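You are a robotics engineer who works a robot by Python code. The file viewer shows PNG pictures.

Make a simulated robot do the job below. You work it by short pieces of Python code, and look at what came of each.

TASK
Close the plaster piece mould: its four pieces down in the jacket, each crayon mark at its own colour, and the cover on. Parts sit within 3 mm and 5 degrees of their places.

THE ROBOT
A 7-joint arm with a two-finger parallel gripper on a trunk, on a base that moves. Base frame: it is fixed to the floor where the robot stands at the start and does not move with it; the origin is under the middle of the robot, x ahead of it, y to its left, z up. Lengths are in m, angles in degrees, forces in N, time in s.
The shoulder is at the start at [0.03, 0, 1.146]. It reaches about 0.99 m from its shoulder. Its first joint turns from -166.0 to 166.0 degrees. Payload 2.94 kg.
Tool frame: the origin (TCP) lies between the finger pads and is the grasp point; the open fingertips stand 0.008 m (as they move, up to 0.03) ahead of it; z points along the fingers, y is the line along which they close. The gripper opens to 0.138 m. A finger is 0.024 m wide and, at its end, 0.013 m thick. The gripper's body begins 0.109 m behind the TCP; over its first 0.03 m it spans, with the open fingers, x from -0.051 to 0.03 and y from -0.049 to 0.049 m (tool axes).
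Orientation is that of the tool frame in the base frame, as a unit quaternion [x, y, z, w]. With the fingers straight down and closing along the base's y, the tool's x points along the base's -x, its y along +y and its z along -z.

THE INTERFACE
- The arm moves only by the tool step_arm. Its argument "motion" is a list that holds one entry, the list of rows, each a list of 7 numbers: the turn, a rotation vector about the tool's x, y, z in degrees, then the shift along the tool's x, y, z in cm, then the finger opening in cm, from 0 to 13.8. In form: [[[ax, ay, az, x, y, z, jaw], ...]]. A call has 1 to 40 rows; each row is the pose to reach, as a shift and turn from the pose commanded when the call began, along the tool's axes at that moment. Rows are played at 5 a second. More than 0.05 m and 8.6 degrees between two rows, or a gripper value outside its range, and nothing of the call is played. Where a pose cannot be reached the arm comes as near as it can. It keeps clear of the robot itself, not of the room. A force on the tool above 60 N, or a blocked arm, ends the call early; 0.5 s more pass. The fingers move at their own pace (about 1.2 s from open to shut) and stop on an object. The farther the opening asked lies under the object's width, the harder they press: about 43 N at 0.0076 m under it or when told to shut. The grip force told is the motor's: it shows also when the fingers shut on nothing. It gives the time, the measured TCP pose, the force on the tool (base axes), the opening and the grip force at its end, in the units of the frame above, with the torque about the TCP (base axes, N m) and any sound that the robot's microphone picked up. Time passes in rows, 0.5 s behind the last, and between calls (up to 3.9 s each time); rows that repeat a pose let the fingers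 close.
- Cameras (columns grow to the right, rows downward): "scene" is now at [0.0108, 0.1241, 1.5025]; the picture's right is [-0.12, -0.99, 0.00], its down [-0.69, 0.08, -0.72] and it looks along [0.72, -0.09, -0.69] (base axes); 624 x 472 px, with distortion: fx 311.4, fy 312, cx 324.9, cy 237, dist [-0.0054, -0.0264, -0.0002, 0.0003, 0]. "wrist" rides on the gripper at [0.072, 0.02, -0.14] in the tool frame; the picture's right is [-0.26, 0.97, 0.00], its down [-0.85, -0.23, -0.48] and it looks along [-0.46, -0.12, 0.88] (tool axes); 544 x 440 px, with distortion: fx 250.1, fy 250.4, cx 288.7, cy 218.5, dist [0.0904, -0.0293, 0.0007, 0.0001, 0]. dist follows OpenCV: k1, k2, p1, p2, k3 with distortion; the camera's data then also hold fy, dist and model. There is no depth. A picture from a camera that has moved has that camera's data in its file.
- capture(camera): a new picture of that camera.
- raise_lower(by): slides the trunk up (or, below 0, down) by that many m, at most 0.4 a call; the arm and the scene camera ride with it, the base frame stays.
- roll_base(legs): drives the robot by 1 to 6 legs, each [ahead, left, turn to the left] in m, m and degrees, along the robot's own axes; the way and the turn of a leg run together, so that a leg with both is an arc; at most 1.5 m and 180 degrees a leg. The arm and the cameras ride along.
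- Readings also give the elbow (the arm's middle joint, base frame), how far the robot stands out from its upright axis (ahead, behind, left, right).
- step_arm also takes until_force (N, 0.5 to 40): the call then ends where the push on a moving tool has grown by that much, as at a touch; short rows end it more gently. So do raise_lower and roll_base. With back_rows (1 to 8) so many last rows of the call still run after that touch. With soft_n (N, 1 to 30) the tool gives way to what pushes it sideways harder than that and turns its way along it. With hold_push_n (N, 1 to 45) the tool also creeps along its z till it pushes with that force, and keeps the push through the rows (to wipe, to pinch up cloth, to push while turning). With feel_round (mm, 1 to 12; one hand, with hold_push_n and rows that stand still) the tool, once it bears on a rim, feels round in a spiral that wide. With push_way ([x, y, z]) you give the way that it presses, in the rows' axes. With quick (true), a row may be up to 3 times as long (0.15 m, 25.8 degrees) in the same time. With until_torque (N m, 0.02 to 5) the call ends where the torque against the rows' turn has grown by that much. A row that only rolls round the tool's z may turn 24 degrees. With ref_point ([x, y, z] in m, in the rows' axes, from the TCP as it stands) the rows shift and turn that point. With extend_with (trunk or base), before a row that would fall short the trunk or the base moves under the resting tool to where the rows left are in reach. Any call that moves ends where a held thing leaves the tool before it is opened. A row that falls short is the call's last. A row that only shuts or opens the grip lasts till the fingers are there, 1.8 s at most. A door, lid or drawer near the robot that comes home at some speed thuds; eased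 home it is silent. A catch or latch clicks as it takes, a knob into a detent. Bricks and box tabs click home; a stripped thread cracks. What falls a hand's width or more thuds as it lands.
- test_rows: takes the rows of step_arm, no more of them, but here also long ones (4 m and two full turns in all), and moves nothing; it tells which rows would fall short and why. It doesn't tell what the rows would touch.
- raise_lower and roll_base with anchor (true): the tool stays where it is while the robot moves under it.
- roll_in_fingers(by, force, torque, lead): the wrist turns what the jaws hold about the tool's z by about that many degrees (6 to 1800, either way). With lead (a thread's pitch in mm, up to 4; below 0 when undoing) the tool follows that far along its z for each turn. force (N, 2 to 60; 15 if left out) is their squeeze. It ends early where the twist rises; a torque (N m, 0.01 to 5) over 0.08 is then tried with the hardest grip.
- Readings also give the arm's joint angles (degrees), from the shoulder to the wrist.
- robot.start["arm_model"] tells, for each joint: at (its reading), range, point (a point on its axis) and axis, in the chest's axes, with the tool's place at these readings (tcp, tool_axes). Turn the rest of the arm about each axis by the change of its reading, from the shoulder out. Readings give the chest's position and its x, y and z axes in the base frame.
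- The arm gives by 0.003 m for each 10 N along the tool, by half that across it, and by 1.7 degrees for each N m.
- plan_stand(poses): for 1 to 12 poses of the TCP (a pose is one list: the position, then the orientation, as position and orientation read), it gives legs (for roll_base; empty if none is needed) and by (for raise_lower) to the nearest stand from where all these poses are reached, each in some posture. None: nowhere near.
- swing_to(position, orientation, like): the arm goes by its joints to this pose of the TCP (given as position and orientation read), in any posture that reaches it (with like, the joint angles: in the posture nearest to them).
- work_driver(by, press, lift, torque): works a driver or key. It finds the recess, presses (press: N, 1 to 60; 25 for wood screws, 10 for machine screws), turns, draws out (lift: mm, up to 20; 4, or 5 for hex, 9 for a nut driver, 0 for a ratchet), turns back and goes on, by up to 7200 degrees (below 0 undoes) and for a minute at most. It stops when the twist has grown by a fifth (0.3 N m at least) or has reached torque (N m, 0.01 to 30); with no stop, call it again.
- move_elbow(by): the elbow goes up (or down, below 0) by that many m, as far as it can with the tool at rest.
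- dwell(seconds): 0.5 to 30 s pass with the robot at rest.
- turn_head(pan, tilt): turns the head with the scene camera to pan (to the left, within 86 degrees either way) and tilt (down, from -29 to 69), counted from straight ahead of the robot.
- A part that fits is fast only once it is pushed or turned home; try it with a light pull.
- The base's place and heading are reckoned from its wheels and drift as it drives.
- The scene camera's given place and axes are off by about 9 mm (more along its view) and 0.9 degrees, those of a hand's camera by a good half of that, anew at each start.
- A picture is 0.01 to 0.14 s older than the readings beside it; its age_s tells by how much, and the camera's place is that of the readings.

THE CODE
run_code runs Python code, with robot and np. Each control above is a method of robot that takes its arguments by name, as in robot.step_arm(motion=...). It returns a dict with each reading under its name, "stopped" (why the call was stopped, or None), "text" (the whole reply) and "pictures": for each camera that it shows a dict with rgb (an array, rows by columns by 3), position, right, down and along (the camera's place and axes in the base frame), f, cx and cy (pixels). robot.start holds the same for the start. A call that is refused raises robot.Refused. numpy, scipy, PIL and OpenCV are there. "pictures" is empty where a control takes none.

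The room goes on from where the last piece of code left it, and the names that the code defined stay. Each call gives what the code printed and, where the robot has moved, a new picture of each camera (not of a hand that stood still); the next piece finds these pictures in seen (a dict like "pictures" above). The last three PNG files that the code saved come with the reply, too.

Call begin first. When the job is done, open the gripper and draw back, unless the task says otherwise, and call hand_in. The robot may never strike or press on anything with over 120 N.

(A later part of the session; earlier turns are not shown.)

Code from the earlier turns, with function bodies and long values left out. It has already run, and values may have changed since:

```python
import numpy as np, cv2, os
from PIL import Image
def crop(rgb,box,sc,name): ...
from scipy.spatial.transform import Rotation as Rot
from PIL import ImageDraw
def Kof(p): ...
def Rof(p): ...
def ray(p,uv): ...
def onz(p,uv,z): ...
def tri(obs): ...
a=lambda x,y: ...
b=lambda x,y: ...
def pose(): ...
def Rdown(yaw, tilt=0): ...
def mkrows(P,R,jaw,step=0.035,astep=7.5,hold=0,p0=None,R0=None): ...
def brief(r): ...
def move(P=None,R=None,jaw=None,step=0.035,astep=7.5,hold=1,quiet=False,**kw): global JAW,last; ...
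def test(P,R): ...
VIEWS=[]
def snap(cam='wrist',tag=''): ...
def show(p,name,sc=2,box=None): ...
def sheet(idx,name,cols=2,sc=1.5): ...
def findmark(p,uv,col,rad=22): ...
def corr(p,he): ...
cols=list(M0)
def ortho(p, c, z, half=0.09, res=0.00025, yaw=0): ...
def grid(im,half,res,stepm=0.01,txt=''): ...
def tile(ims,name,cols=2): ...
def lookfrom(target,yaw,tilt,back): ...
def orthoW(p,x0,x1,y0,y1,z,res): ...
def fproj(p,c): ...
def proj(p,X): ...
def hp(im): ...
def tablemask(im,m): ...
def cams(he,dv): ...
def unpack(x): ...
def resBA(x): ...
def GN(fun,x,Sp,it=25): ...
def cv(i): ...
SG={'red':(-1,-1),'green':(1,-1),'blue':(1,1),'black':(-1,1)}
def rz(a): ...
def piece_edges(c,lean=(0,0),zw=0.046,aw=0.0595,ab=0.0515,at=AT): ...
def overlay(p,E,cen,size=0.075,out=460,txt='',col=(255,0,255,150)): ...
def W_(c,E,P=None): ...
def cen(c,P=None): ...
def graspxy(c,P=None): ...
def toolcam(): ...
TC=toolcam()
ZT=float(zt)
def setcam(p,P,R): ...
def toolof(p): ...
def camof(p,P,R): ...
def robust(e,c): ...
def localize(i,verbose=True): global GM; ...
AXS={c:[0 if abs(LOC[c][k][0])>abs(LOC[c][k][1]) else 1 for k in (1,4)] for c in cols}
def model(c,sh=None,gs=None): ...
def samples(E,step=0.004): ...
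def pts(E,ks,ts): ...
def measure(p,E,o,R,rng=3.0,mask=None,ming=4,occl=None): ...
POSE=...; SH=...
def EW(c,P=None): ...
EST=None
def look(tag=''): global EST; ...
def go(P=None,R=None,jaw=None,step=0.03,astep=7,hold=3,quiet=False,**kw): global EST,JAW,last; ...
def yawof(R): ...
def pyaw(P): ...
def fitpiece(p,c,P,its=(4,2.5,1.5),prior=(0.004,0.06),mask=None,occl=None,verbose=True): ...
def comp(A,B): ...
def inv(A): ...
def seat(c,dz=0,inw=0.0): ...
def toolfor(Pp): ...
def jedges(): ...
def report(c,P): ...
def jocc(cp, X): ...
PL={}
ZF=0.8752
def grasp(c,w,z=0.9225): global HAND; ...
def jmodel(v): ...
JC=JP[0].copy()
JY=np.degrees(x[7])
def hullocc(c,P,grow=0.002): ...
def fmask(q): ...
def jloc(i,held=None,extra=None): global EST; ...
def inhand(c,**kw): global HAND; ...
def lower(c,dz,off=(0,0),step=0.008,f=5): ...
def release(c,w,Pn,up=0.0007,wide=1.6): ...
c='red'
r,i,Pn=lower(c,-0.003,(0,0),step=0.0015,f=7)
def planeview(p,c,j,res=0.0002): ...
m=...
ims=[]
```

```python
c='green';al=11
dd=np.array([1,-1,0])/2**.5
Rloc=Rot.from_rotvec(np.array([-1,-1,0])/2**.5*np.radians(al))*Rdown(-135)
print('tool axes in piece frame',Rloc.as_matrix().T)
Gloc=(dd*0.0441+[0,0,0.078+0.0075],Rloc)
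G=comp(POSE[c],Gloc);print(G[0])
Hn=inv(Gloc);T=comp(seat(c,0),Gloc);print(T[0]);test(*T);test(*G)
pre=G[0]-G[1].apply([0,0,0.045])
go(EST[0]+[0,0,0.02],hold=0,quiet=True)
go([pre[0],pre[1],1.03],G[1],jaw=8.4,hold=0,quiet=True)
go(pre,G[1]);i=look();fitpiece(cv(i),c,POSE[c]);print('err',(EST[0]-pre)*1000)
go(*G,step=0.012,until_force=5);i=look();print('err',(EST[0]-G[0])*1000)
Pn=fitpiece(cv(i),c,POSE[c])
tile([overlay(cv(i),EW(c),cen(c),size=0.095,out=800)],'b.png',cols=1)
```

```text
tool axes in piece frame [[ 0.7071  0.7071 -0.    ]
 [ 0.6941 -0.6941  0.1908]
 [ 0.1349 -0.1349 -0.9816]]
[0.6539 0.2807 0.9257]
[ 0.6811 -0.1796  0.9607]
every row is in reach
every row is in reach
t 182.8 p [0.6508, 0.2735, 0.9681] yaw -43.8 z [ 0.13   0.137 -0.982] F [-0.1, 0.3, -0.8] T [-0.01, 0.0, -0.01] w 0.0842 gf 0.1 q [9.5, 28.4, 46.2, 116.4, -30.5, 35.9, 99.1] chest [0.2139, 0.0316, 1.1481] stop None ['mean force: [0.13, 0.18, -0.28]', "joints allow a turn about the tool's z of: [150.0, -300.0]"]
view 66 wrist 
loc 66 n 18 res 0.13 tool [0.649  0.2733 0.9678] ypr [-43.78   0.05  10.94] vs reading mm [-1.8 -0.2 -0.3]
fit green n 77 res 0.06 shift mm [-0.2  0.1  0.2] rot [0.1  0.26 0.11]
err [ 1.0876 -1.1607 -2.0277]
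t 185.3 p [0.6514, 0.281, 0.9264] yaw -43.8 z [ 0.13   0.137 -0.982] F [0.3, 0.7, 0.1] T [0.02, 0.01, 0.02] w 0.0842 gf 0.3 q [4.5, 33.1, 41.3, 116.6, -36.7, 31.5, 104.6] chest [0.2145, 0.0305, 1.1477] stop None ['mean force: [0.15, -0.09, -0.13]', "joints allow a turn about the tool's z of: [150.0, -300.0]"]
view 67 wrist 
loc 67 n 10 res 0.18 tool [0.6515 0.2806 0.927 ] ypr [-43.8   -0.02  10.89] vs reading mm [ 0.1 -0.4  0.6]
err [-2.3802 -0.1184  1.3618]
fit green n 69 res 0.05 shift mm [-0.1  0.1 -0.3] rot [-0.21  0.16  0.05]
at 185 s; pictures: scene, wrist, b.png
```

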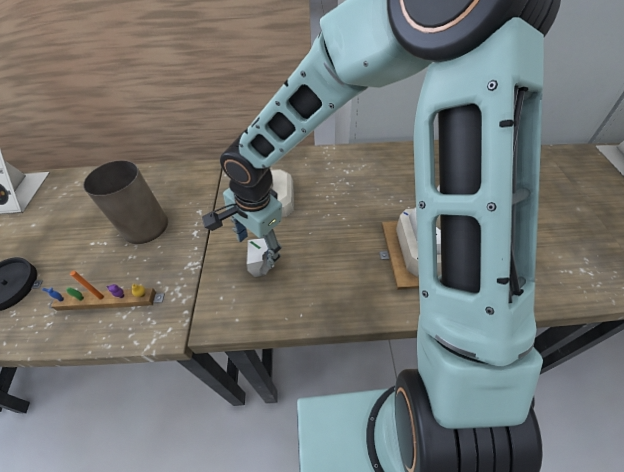

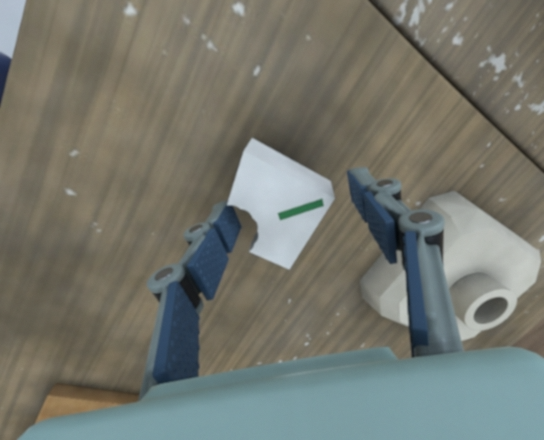

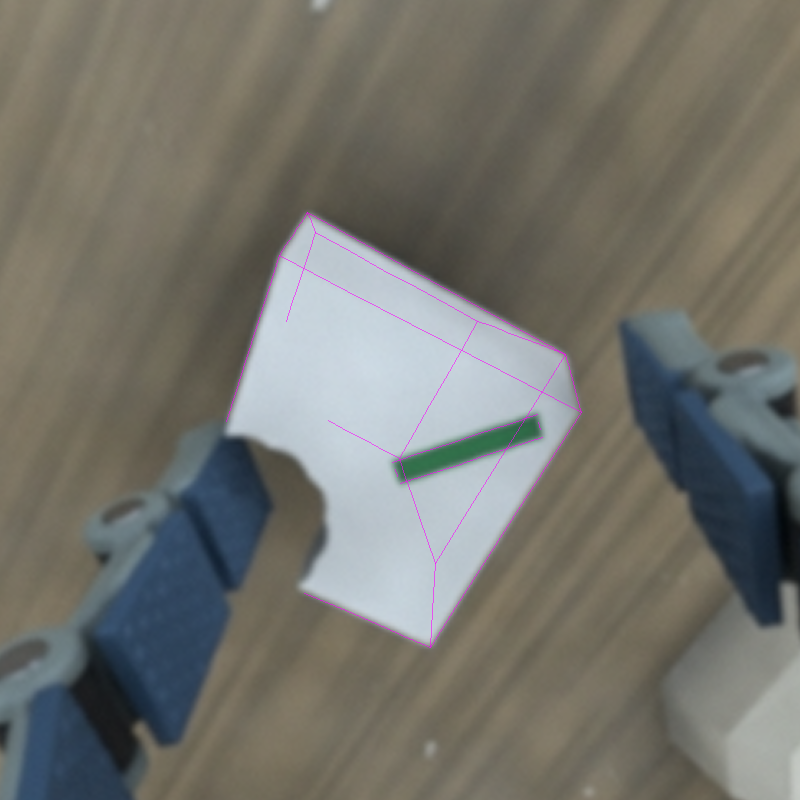

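```python
for k in range(4):
    go(*G,jaw=7.4,quiet=True);i=look();Pn=fitpiece(cv(i),c,POSE[c],prior=(0.001,0.003))
    e=G[1].inv().apply(EST[0]-comp(Pn,Gloc)[0])*1000;print('err tool axes',e)
    if np.abs(e[:2]).max()<0.8 and abs(e[2])<1.2:break
go(jaw=6.6,hold=2);go(jaw=6.2,hold=2);i=look();Pn=fitpiece(cv(i),c,POSE[c],prior=(0.002,0.04))
go(jaw=4.9,hold=5);i=look();Pn=fitpiece(cv(i),c,POSE[c],prior=(0.002,0.04));HAND=comp(inv(EST),Pn)
tile([overlay(cv(i),EW(c,Pn),cen(c,Pn),size=0.085,out=800)],'a.png',cols=1)
```

```text
view 68 wrist 
loc 68 n 10 res 0.21 tool [0.6545 0.2803 0.9251] ypr [-43.77  -0.01  10.89] vs reading mm [-1.2  0.6 -1.1]
fit green n 69 res 0.07 shift mm [-0.   0.1 -0.3] rot [-0.07  0.03  0.08]
err tool axes [-0.8302  0.0088  0.3493]
view 69 wrist 
loc 69 n 10 res 0.19 tool [0.6539 0.2803 0.9258] ypr [-43.8   -0.01  10.94] vs reading mm [-1.7 -1.   0.6]
fit green n 68 res 0.07 shift mm [-0.   0.1 -0.2] rot [-0.06  0.03  0.06]
err tool axes [-0.3798 -0.2731 -0.348 ]
t 188.1 p [0.6555, 0.2813, 0.9252] yaw -43.8 z [ 0.13   0.137 -0.982] F [0.5, 0.5, -0.5] T [-0.01, 0.02, 0.0] w 0.0663 gf 0.1 q [4.4, 33.5, 41.1, 116.2, -36.8, 31.5, 104.4] chest [0.2145, 0.0305, 1.1477] stop None ['mean force: [0.21, -0.22, 0.05]', "joints allow a turn about the tool's z of: [150.0, -300.0]"]
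t 189.1 p [0.6555, 0.2813, 0.9252] yaw -43.8 z [ 0.13   0.137 -0.982] F [-0.3, 0.6, -0.2] T [-0.05, 0.0, -0.01] w 0.0626 gf 0.1 q [4.4, 33.5, 41.1, 116.2, -36.8, 31.5, 104.4] chest [0.2145, 0.0305, 1.1477] stop None ['mean force: [-0.15, 0.05, 0.07]', "joints allow a turn about the tool's z of: [150.0, -300.0]"]
view 70 wrist 
loc 70 n 10 res 0.18 tool [0.6538 0.2804 0.9259] ypr [-43.78  -0.    10.94] vs reading mm [-1.7 -0.9  0.7]
fit green n 67 res 0.09 shift mm [ 0.5  0.6 -0.1] rot [-0.1  -0.06  0.18]
t 190.9 p [0.6558, 0.2816, 0.925] yaw -43.8 z [ 0.136  0.141 -0.981] F [-0.7, -0.2, 0.4] T [0.03, -0.03, 0.0] w 0.0611 gf 42.8 q [4.4, 33.4, 41.0, 116.4, -36.9, 31.1, 104.5] chest [0.2146, 0.0305, 1.1477] stop None ['mean force: [0.16, -0.22, 0.15]', "joints allow a turn about the tool's z of: [150.0, -300.0]"]
view 71 wrist 
loc 71 n 11 res 0.19 tool [0.6543 0.2805 0.9256] ypr [-43.81   0.06  11.15] vs reading mm [-1.5 -1.1  0.6]
fit green n 59 res 0.06 shift mm [0.7 0.6 0.5] rot [-1.25  1.44  0.14]
at 191 s; pictures: scene, wrist, a.png
```

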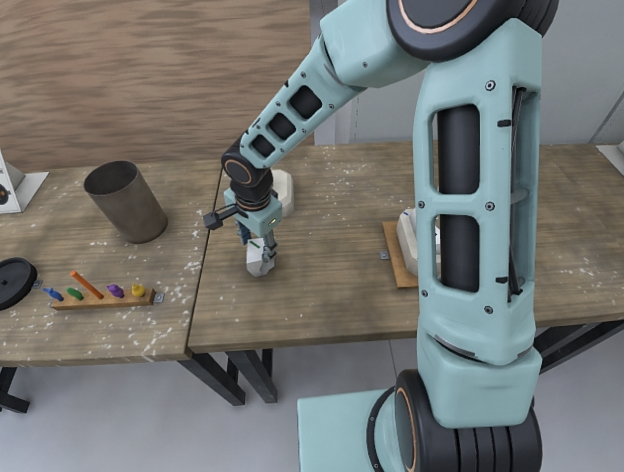

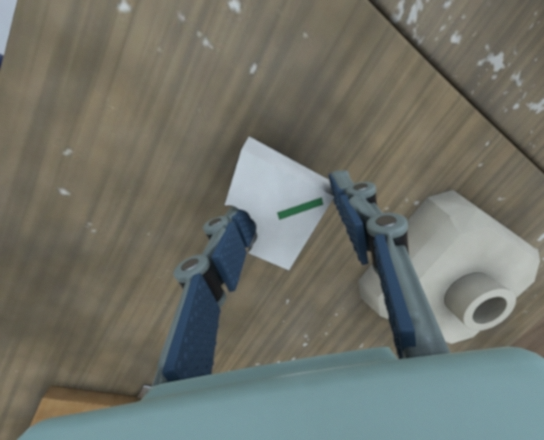

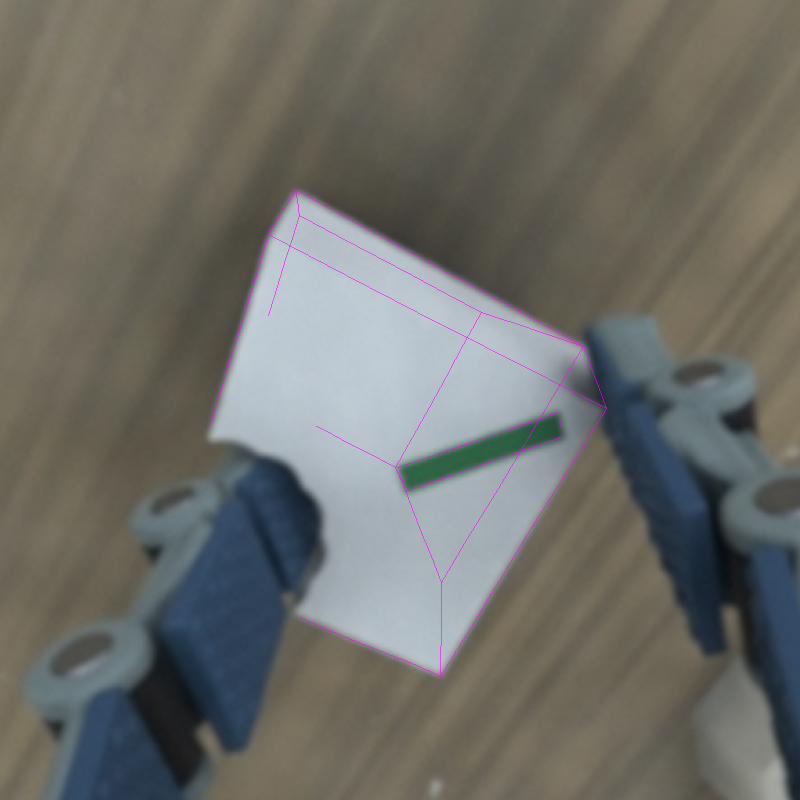

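```python
go(EST[0]+[0,0,0.012],step=0.005,hold=4);i=look()
Pn=fitpiece(cv(i),c,comp(EST,HAND),prior=(0.002,0.04));HAND=comp(inv(EST),Pn)
last=robot.dwell(seconds=2);brief(last);i=look()
Pn=fitpiece(cv(i),c,comp(EST,HAND),prior=(0.002,0.04));HAND=comp(inv(EST),Pn)
print(Pn[0],Pn[1].as_euler('ZYX',degrees=True))
tile([overlay(cv(i),EW(c,Pn),cen(c,Pn),size=0.085,out=800)],'a.png',cols=1)
```

```text
t 192.4 p [0.6544, 0.2809, 0.9374] yaw -43.8 z [ 0.133  0.14  -0.981] F [0.4, -0.1, -2.8] T [-0.05, -0.03, -0.04] w 0.0611 gf 42.3 q [5.6, 32.2, 42.5, 116.0, -35.2, 32.7, 103.1] chest [0.2147, 0.0306, 1.1477] stop None ['mean force: [0.07, -0.29, -2.36]', "joints allow a turn about the tool's z of: [150.0, -300.0]"]
view 72 wrist 
loc 72 n 14 res 0.17 tool [0.6544 0.2804 0.9375] ypr [-43.8   -0.01  11.07] vs reading mm [-0.  -0.5  0.1]
fit green n 62 res 0.05 shift mm [-0.   0.  -0.1] rot [-0.13 -0.   -0.08]
t 194.4 p [0.6544, 0.2809, 0.9373] yaw -43.8 z [ 0.133  0.14  -0.981] F [-0.2, -0.2, -1.9] T [-0.01, 0.01, -0.01] w 0.0611 gf 42.2 q [5.6, 32.2, 42.4, 116.0, -35.2, 32.7, 103.1] chest [0.2147, 0.0306, 1.1477] stop None ['mean force: [-0.07, -0.07, -2.37]']
view 73 wrist 
loc 73 n 13 res 0.20 tool [0.6543 0.2805 0.9375] ypr [-43.79  -0.02  11.06] vs reading mm [-0.1 -0.4  0.2]
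fit green n 59 res 0.05 shift mm [ 0. -0. -0.] rot [0.2  0.04 0.06]
[0.6226 0.2479 0.8542] [91.4007  1.2567  1.5102]
at 194 s; pictures: scene, wrist, a.png
```

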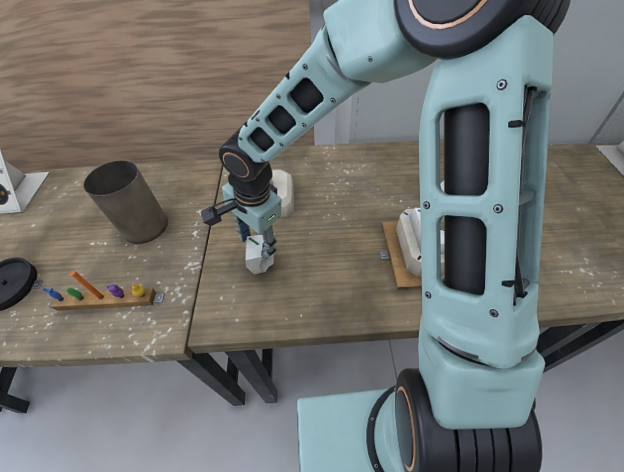

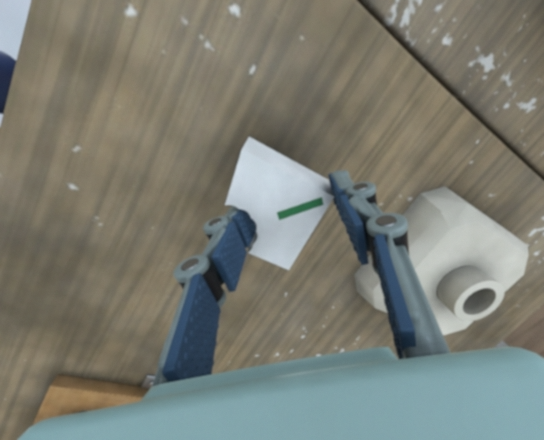

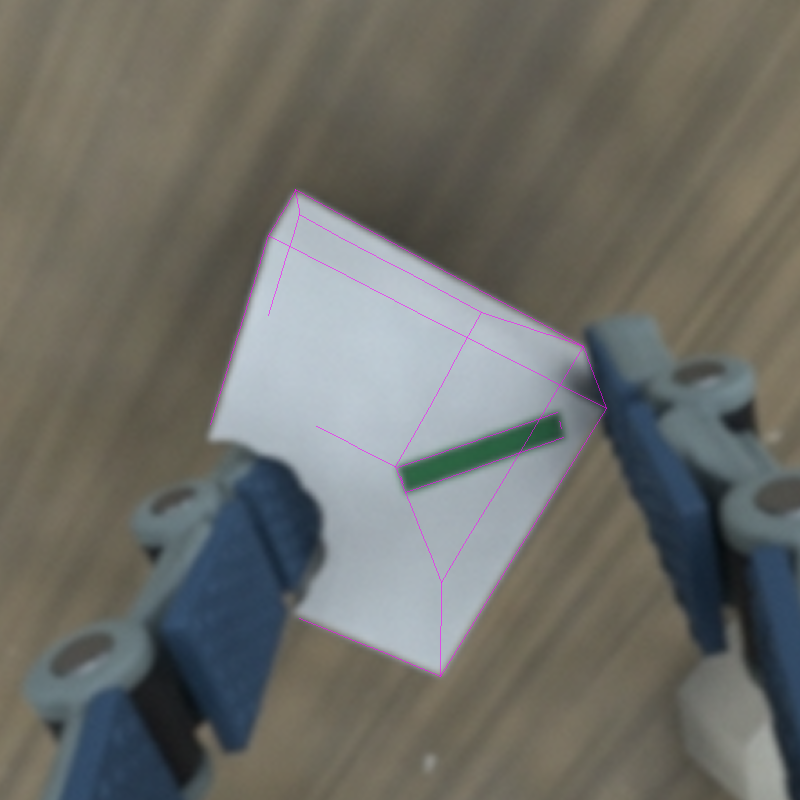

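```python
go(EST[0]+[0,0,0.125],step=0.02,hold=0)
T=toolfor(seat(c,0.1,0.0));test(*T);test(*toolfor(seat(c,0,0)))
go(*T,step=0.022,astep=5,hold=4)
i,Pn=inhand(c,its=(2,1.5),prior=(0.0005,0.01))
tile([overlay(cv(i),EW(c,Pn)+jedges(),JC+[0,0,0.05],size=0.1,out=900,col=(255,0,255,90))],'a.png',cols=1)
```

```text
t 196.3 p [0.6544, 0.2788, 1.0633] yaw -43.8 z [ 0.133  0.14  -0.981] F [0.9, 0.1, -3.2] T [0.0, 0.02, -0.04] w 0.0611 gf 42.2 q [16.9, 20.8, 55.6, 109.2, -20.0, 49.2, 91.1] chest [0.2148, 0.0305, 1.1477] stop None ["joints allow a turn about the tool's z of: [90.0, -300.0]"]
every row is in reach
every row is in reach
t 201.3 p [0.6827, -0.1791, 1.0587] yaw -136.4 z [ 0.156 -0.165 -0.974] F [0.9, 0.5, -2.2] T [-0.01, 0.01, 0.03] w 0.0611 gf 42.3 q [46.0, 14.9, 26.8, 110.1, -17.4, 45.8, 126.9] chest [0.2147, 0.0304, 1.1473] stop None ['mean force: [0.18, -0.19, -2.58]', "joints allow a turn about the tool's z of: [50.0, -340.0]"]
view 74 wrist green
loc 74 n 11 res 0.21 tool [ 0.6815 -0.1764  1.0586] ypr [-136.36    0.03   13.2 ] vs reading mm [-1.2  2.7 -0.1]
jloc n 117 res 0.05 [-0.2  0.1 -0.2] [ 0.    0.   -0.01]
fit green n 72 res 0.08 shift mm [-0.3 -0.2 -0.4] rot [-0.1   0.4   0.09]
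green vs seat: foot mm [ 1.1  2.1 98. ] top mm [ 1.2  2.2 98. ] ypr [ 0.23  0.11 -0.08]
green vs seat: foot mm [ 1.8  2.4 98.4] top mm [ 1.4  2.4 98.4] ypr [ 0.14 -0.29  0.03]
at 201 s; pictures: scene, wrist, a.png
```

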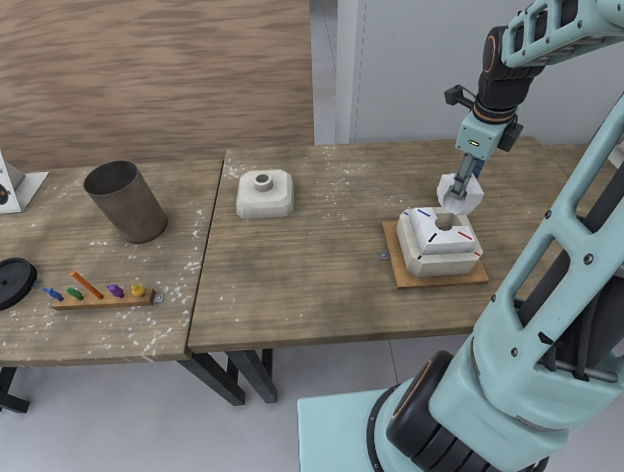

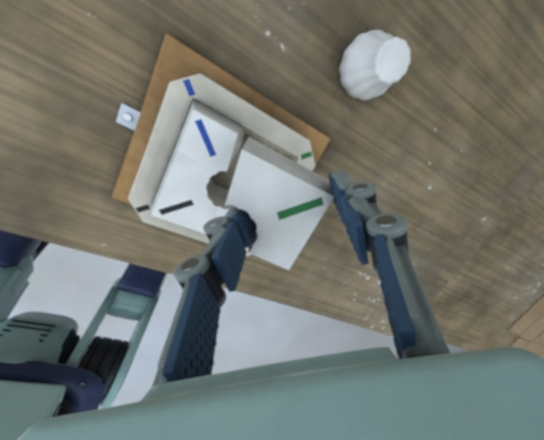

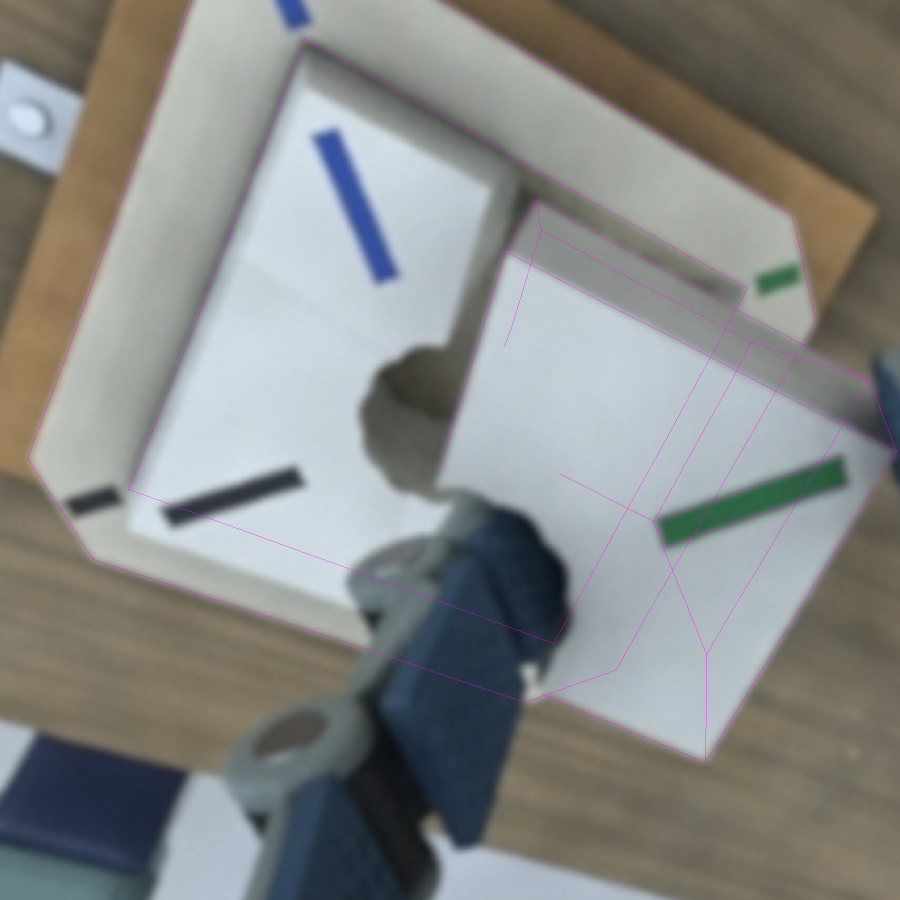

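```python
HAND=comp(inv(EST),Pn)
r,i,Pn=lower(c,0.04,(0,0),step=0.006)
if not r['stopped']: r,i,Pn=lower(c,0.018,(0,0),step=0.004)
if not r['stopped']: r,i,Pn=lower(c,0.009,(0,0),step=0.002)
tile([overlay(cv(i),EW(c,Pn)+jedges(),JC+[0,0,0.02],size=0.1,out=900,col=(255,0,255,90))],'a.png',cols=1)
```

```text
t 204.4 p [0.6801, -0.1812, 1.0013] yaw -136.4 z [ 0.156 -0.165 -0.974] F [-0.2, 0.2, -2.2] T [0.02, -0.03, 0.02] w 0.0611 gf 42.5 q [45.3, 20.1, 25.8, 114.3, -23.6, 37.6, 132.4] chest [0.2147, 0.0304, 1.1479] stop None ['mean force: [0.31, -0.2, -2.44]', "joints allow a turn about the tool's z of: [110.0, -340.0]"]
view 75 wrist green
loc 75 n 10 res 0.15 tool [ 0.679  -0.1791  1.    ] ypr [-136.38   -0.09   13.28] vs reading mm [-1.1  2.1 -1.3]
jloc n 117 res 0.09 [-0.4  0.1  0.5] [-0. -0.  0.]
fit green n 72 res 0.07 shift mm [ 0.  -0.1 -0. ] rot [-0.18 -0.09 -0.05]
green vs seat: foot mm [-1.4 -1.2 40.1] top mm [-1.3 -0.6 40.1] ypr [ 0.17  0.04 -0.4 ]
green vs seat: foot mm [-1.5 -0.9 40.1] top mm [-1.3 -0.6 40.1] ypr [ 0.22  0.13 -0.23]
t 206.4 p [0.6825, -0.178, 0.9793] yaw -137.1 z [ 0.154 -0.159 -0.975] F [0.3, 0.2, -2.2] T [0.02, -0.02, 0.0] w 0.0611 gf 42.4 q [43.5, 22.6, 24.1, 114.8, -25.2, 35.0, 134.7] chest [0.2147, 0.0304, 1.1479] stop None ['mean force: [-0.52, 0.06, -2.8]', "joints allow a turn about the tool's z of: [110.0, -340.0]"]
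view 76 wrist green
loc 76 n 9 res 0.12 tool [ 0.6814 -0.1775  0.9789] ypr [-136.88    0.31   12.9 ] vs reading mm [-1.1  0.5 -0.4]
jloc n 90 res 0.06 [0.  0.2 0.2] [-0.01 -0.01 -0.  ]
fit green n 70 res 0.12 shift mm [-0.  -0.3 -0.2] rot [-0.03  0.18  0.11]
green vs seat: foot mm [ 0.9  1.3 18.6] top mm [ 1.3  0.9 18.6] ypr [-0.17  0.3   0.29]
green vs seat: foot mm [ 1.1  1.7 18.8] top mm [ 1.3  1.2 18.8] ypr [-0.28  0.11  0.32]
t 208.2 p [0.6813, -0.1803, 0.9696] yaw -136.4 z [ 0.158 -0.166 -0.973] F [0.1, 0.8, -3.4] T [0.0, -0.02, 0.04] w 0.0611 gf 42.1 q [42.7, 23.2, 23.0, 115.6, -26.6, 33.4, 135.5] chest [0.2147, 0.0304, 1.1479] stop None ['mean force: [-0.01, -0.34, -2.41]', "joints allow a turn about the tool's z of: [110.0, -340.0]"]
view 77 wrist green
loc 77 n 9 res 0.11 tool [ 0.6794 -0.179   0.9696] ypr [-136.36    0.07   13.25] vs reading mm [-1.9  1.3  0. ]
jloc n 95 res 0.07 [0.1 0.3 0.1] [-0.   -0.01 -0.02]
fit green n 64 res 0.07 shift mm [-0.1 -0.2 -0.7] rot [ 0.1   0.05 -0.02]
green vs seat: foot mm [-0.7 -0.4  8.7] top mm [-0.6 -0.4  8.7] ypr [0.21 0.09 0.  ]
green vs seat: foot mm [-0.6 -0.3  9.4] top mm [-0.5 -0.2  9.4] ypr [ 0.22  0.04 -0.09]
at 208 s; pictures: scene, wrist, a.png
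```

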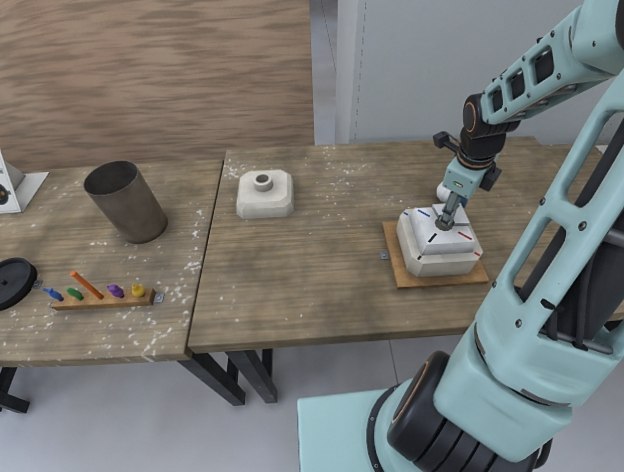

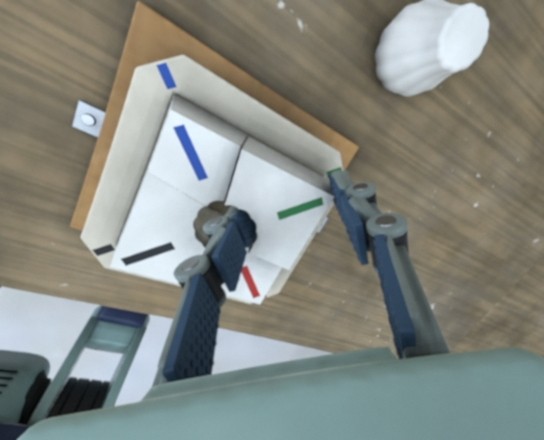

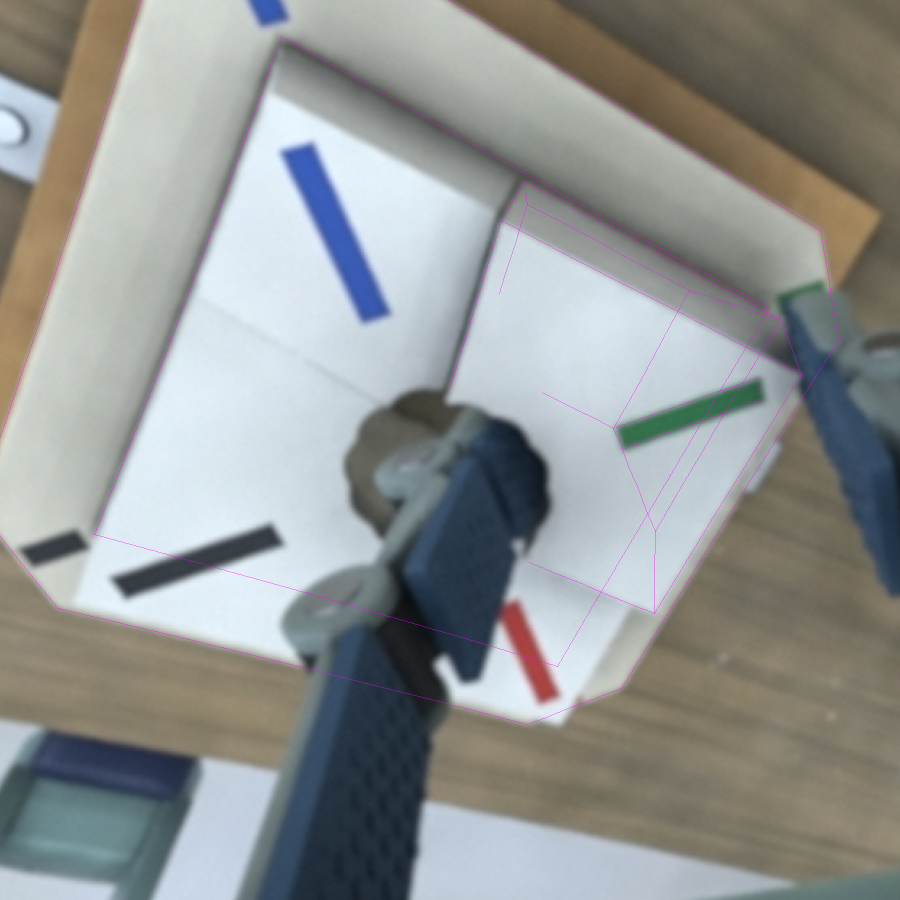

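```python
r,i,Pn=lower(c,-0.003,(0,0),step=0.0012,f=7)
tile([overlay(cv(i),[],JC+[0,0,0.02],size=0.1,out=900,col=(255,0,255,90))],'a.png',cols=1)
```

```text
t 211.2 p [0.6813, -0.1812, 0.9593] yaw -136.7 z [ 0.158 -0.166 -0.973] F [-0.6, 0.3, 1.3] T [0.1, 0.06, 0.03] w 0.0611 gf 42.6 q [41.7, 24.4, 21.9, 115.8, -27.5, 32.1, 136.8] chest [0.2143, 0.0305, 1.1479] stop None ['mean force: [-0.45, -0.19, 2.54]', "joints allow a turn about the tool's z of: [110.0, -340.0]"]
view 78 wrist green
loc 78 n 7 res 0.16 tool [ 0.6803 -0.1794  0.9592] ypr [-136.87    0.14   13.14] vs reading mm [-1.   1.8 -0.1]
jloc n 108 res 0.08 [-0.3  0.6  0.2] [0.01 0.   0.04]
fit green n 52 res 0.10 shift mm [-0.1 -0.4 -1. ] rot [ 0.37 -0.21 -0.17]
green vs seat: foot mm [-0.  -0.3 -1.9] top mm [-0.2 -0.9 -1.9] ypr [-0.39 -0.13  0.41]
green vs seat: foot mm [-0.2 -0.3 -0.9] top mm [-0.1 -0.4 -0.9] ypr [-0.22  0.07  0.04]
at 211 s; pictures: scene, wrist, a.png
```

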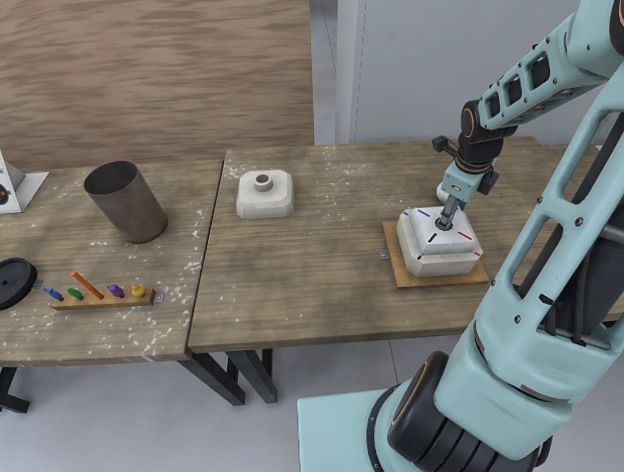

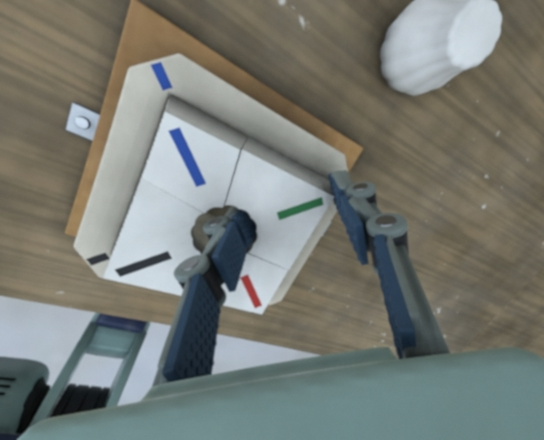

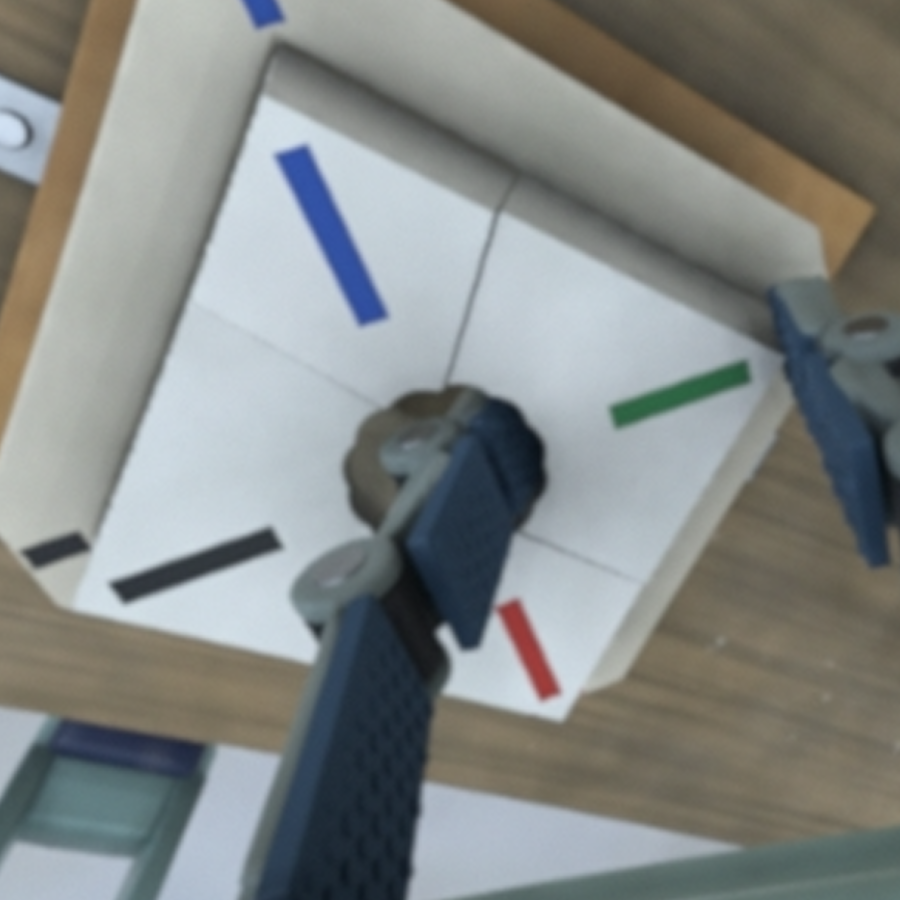

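```python
go(jaw=6.5,hold=3);go(jaw=6.9,hold=2)
r=go(EST[0]-EST[1].apply([0,0,0.05]),step=0.005,hold=1,until_force=4)
PL[c]=Pn
if not r['stopped']:
    go(EST[0]+[0,0,0.02],hold=0,quiet=True)
    idx=[]
    for yaw in(-110,-20,70):
        R=Rdown(yaw,8);go(JC+R.apply([-0.01,0,0])+[0,0,0.115],R,jaw=13.8,hold=4,quiet=True);i=look();jloc(i);idx.append(i)
    sheet(idx,'a.png',cols=3,sc=1.15)
    for k in cols:
        oc=[hullocc(kk,v,grow=-0.001) for kk,v in PL.items() if kk!=k]
        P=fitpiece([cv(i) for i in idx],k,seat(k),its=(2,1.5),prior=(0.002,0.02),occl=lambda cp,X:np.any([o(cp,X) for o in oc]+[jocc(cp,X)],0));report(k,P)
    m=np.median([ortho(cv(i),JC,ZF+0.078,half=0.09,res=0.0002,yaw=JY) for i in idx],0).astype(np.uint8)
    tile([grid(m,0.09,0.0002)],'b.png',cols=1)
```

```text
t 212.8 p [0.6812, -0.181, 0.9594] yaw -136.8 z [ 0.156 -0.167 -0.974] F [0.7, -0.5, -0.5] T [0.01, 0.03, -0.01] w 0.065 gf 0.1 q [41.5, 24.4, 21.7, 115.9, -27.6, 32.1, 137.0] chest [0.2145, 0.0305, 1.1479] stop None ['mean force: [0.27, 0.18, -0.43]', "joints allow a turn about the tool's z of: [110.0, -340.0]"]
t 213.6 p [0.6812, -0.181, 0.9594] yaw -136.8 z [ 0.156 -0.167 -0.974] F [0.6, 0.7, -0.2] T [0.01, 0.01, 0.0] w 0.0693 gf 0.1 q [41.5, 24.4, 21.7, 115.9, -27.6, 32.1, 137.0] chest [0.2145, 0.0305, 1.1479] stop None ['mean force: [0.03, 0.23, 0.06]', "joints allow a turn about the tool's z of: [110.0, -340.0]"]
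t 216.0 p [0.6709, -0.1717, 1.0057] yaw -137.0 z [ 0.156 -0.169 -0.973] F [0.2, -0.6, -0.5] T [0.0, -0.01, 0.01] w 0.0693 gf 0.1 q [43.7, 17.9, 24.3, 116.1, -21.8, 37.4, 132.2] chest [0.2145, 0.0305, 1.1479] stop None ["joints allow a turn about the tool's z of: [110.0, -340.0]"]
view 79 wrist 
loc 79 n 16 res 0.16 tool [ 0.6466 -0.1578  1.0322] ypr [-110.04    8.34    0.3 ] vs reading mm [-0.3  1.4  0.8]
jloc n 145 res 0.07 [-0.3 -0.   0. ] [0.01 0.01 0.01]
view 80 wrist 
loc 80 n 26 res 0.08 tool [ 0.6609 -0.1509  1.0341] ypr [-19.99   8.31  -0.18] vs reading mm [-1.   1.2 -0.3]
jloc n 147 res 0.09 [-0.2 -0.  -0.2] [ 0.01 -0.   -0.01]
view 81 wrist 
loc 81 n 35 res 0.13 tool [ 0.6544 -0.1379  1.0346] ypr [70.09  8.19 -0.23] vs reading mm [0.3 2.  0.4]
jloc n 148 res 0.05 [ 0.   0.2 -0.4] [-0.01 -0.   -0.01]
fit red n 80 res 0.05 shift mm [ 0.4  0.5 -1.1] rot [ 0.36 -0.76  0.3 ]
red vs seat: foot mm [ 1.2  0.9 -1.1] top mm [ 0.2  0.3 -1.1] ypr [ 0.3  -0.76  0.37]
fit green n 134 res 0.07 shift mm [-0.2  0.1 -0.6] rot [-0.02 -0.02 -0.33]
green vs seat: foot mm [-0.1  0.  -0.6] top mm [-0.2  0.1 -0.6] ypr [-0.33 -0.02 -0.02]
fit blue n 78 res 0.06 shift mm [-0.8 -0.  -1.1] rot [0.55 0.91 0.16]
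blue vs seat: foot mm [-1.8  0.5 -1.1] top mm [-0.5 -0.2 -1.1] ypr [0.17 0.92 0.53]
fit black n 76 res 0.07 shift mm [-0.1 -0.  -1.1] rot [ 0.09 -0.22 -0.17]
black vs seat: foot mm [ 0.1  0.1 -1.1] top mm [-0.2 -0.1 -1.1] ypr [-0.17 -0.22  0.1 ]
at 226 s; pictures: scene, wrist, a.png, b.png
```

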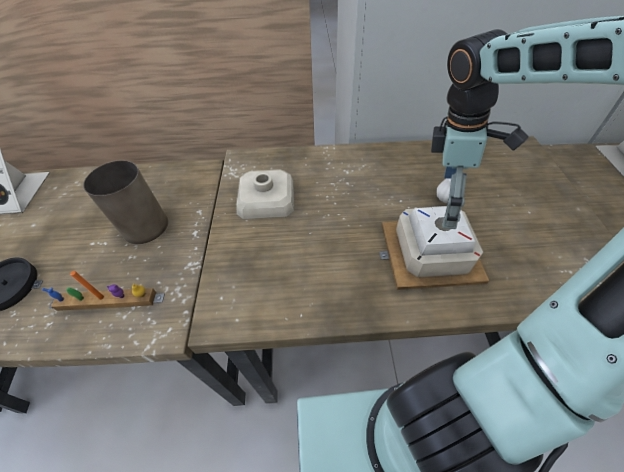

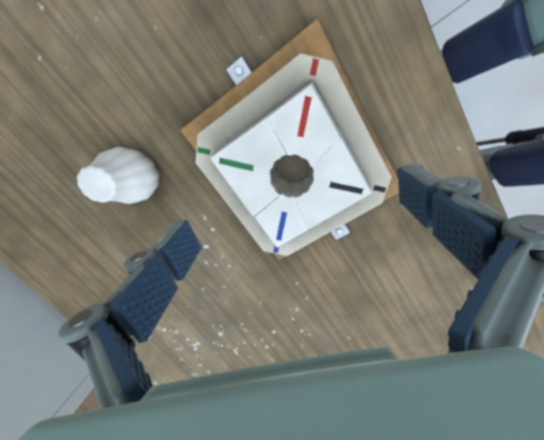

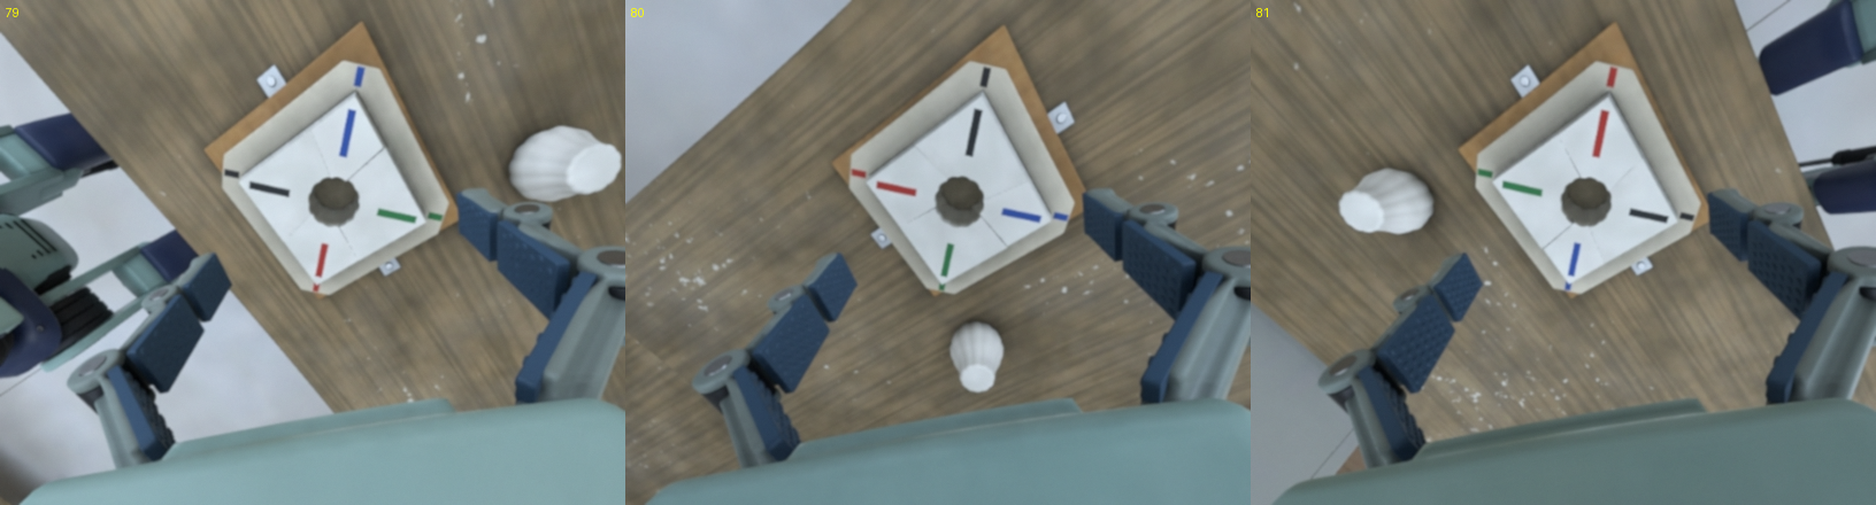

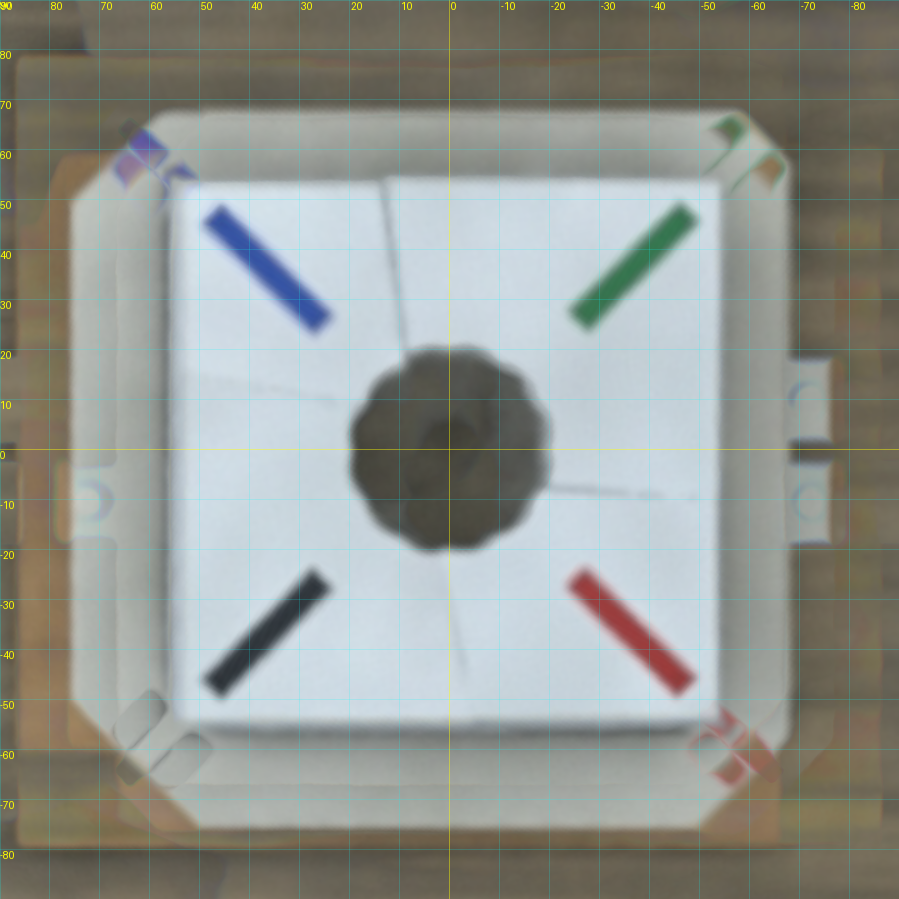

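```python
t=lambda k,x,y:((x-(k%3)*625.6)/1.15-.5,(y-(k//3)*506)/1.15-.5)
CT,e=tri([(cv(16),t(0,417,147)),(cv(19),t(3,368,755)),(cv(20),t(4,893,743)),(cv(21),t(5,1568,904)),(cv(34),(490,283))]);print(CT,e)
ims=[]
for z in [CT[2],0.895,0.885,0.875,0.86,0.8402]:
    ims.append(grid(np.mean([ortho(cv(i),CT,z,half=0.09,res=0.0003) for i in [16,19,20]],0).astype(np.uint8),0.09,0.0003,txt=str(z)))
tile(ims,'a.png',cols=3)
tile([overlay(cv(i),[],CT-[0,0,0.04],size=0.1,out=600,txt=str(i)) for i in[16,19,20,21,26,34]],'b.png',cols=3)
```

```text
[0.8939 0.2781 0.9092] [array([-0. ,  1.3]), array([0.6, 0.8]), array([0.7, 1.4]), array([0.6, 0. ]), array([-1.9, -0.7])]
at 226 s; pictures: a.png, b.png
```

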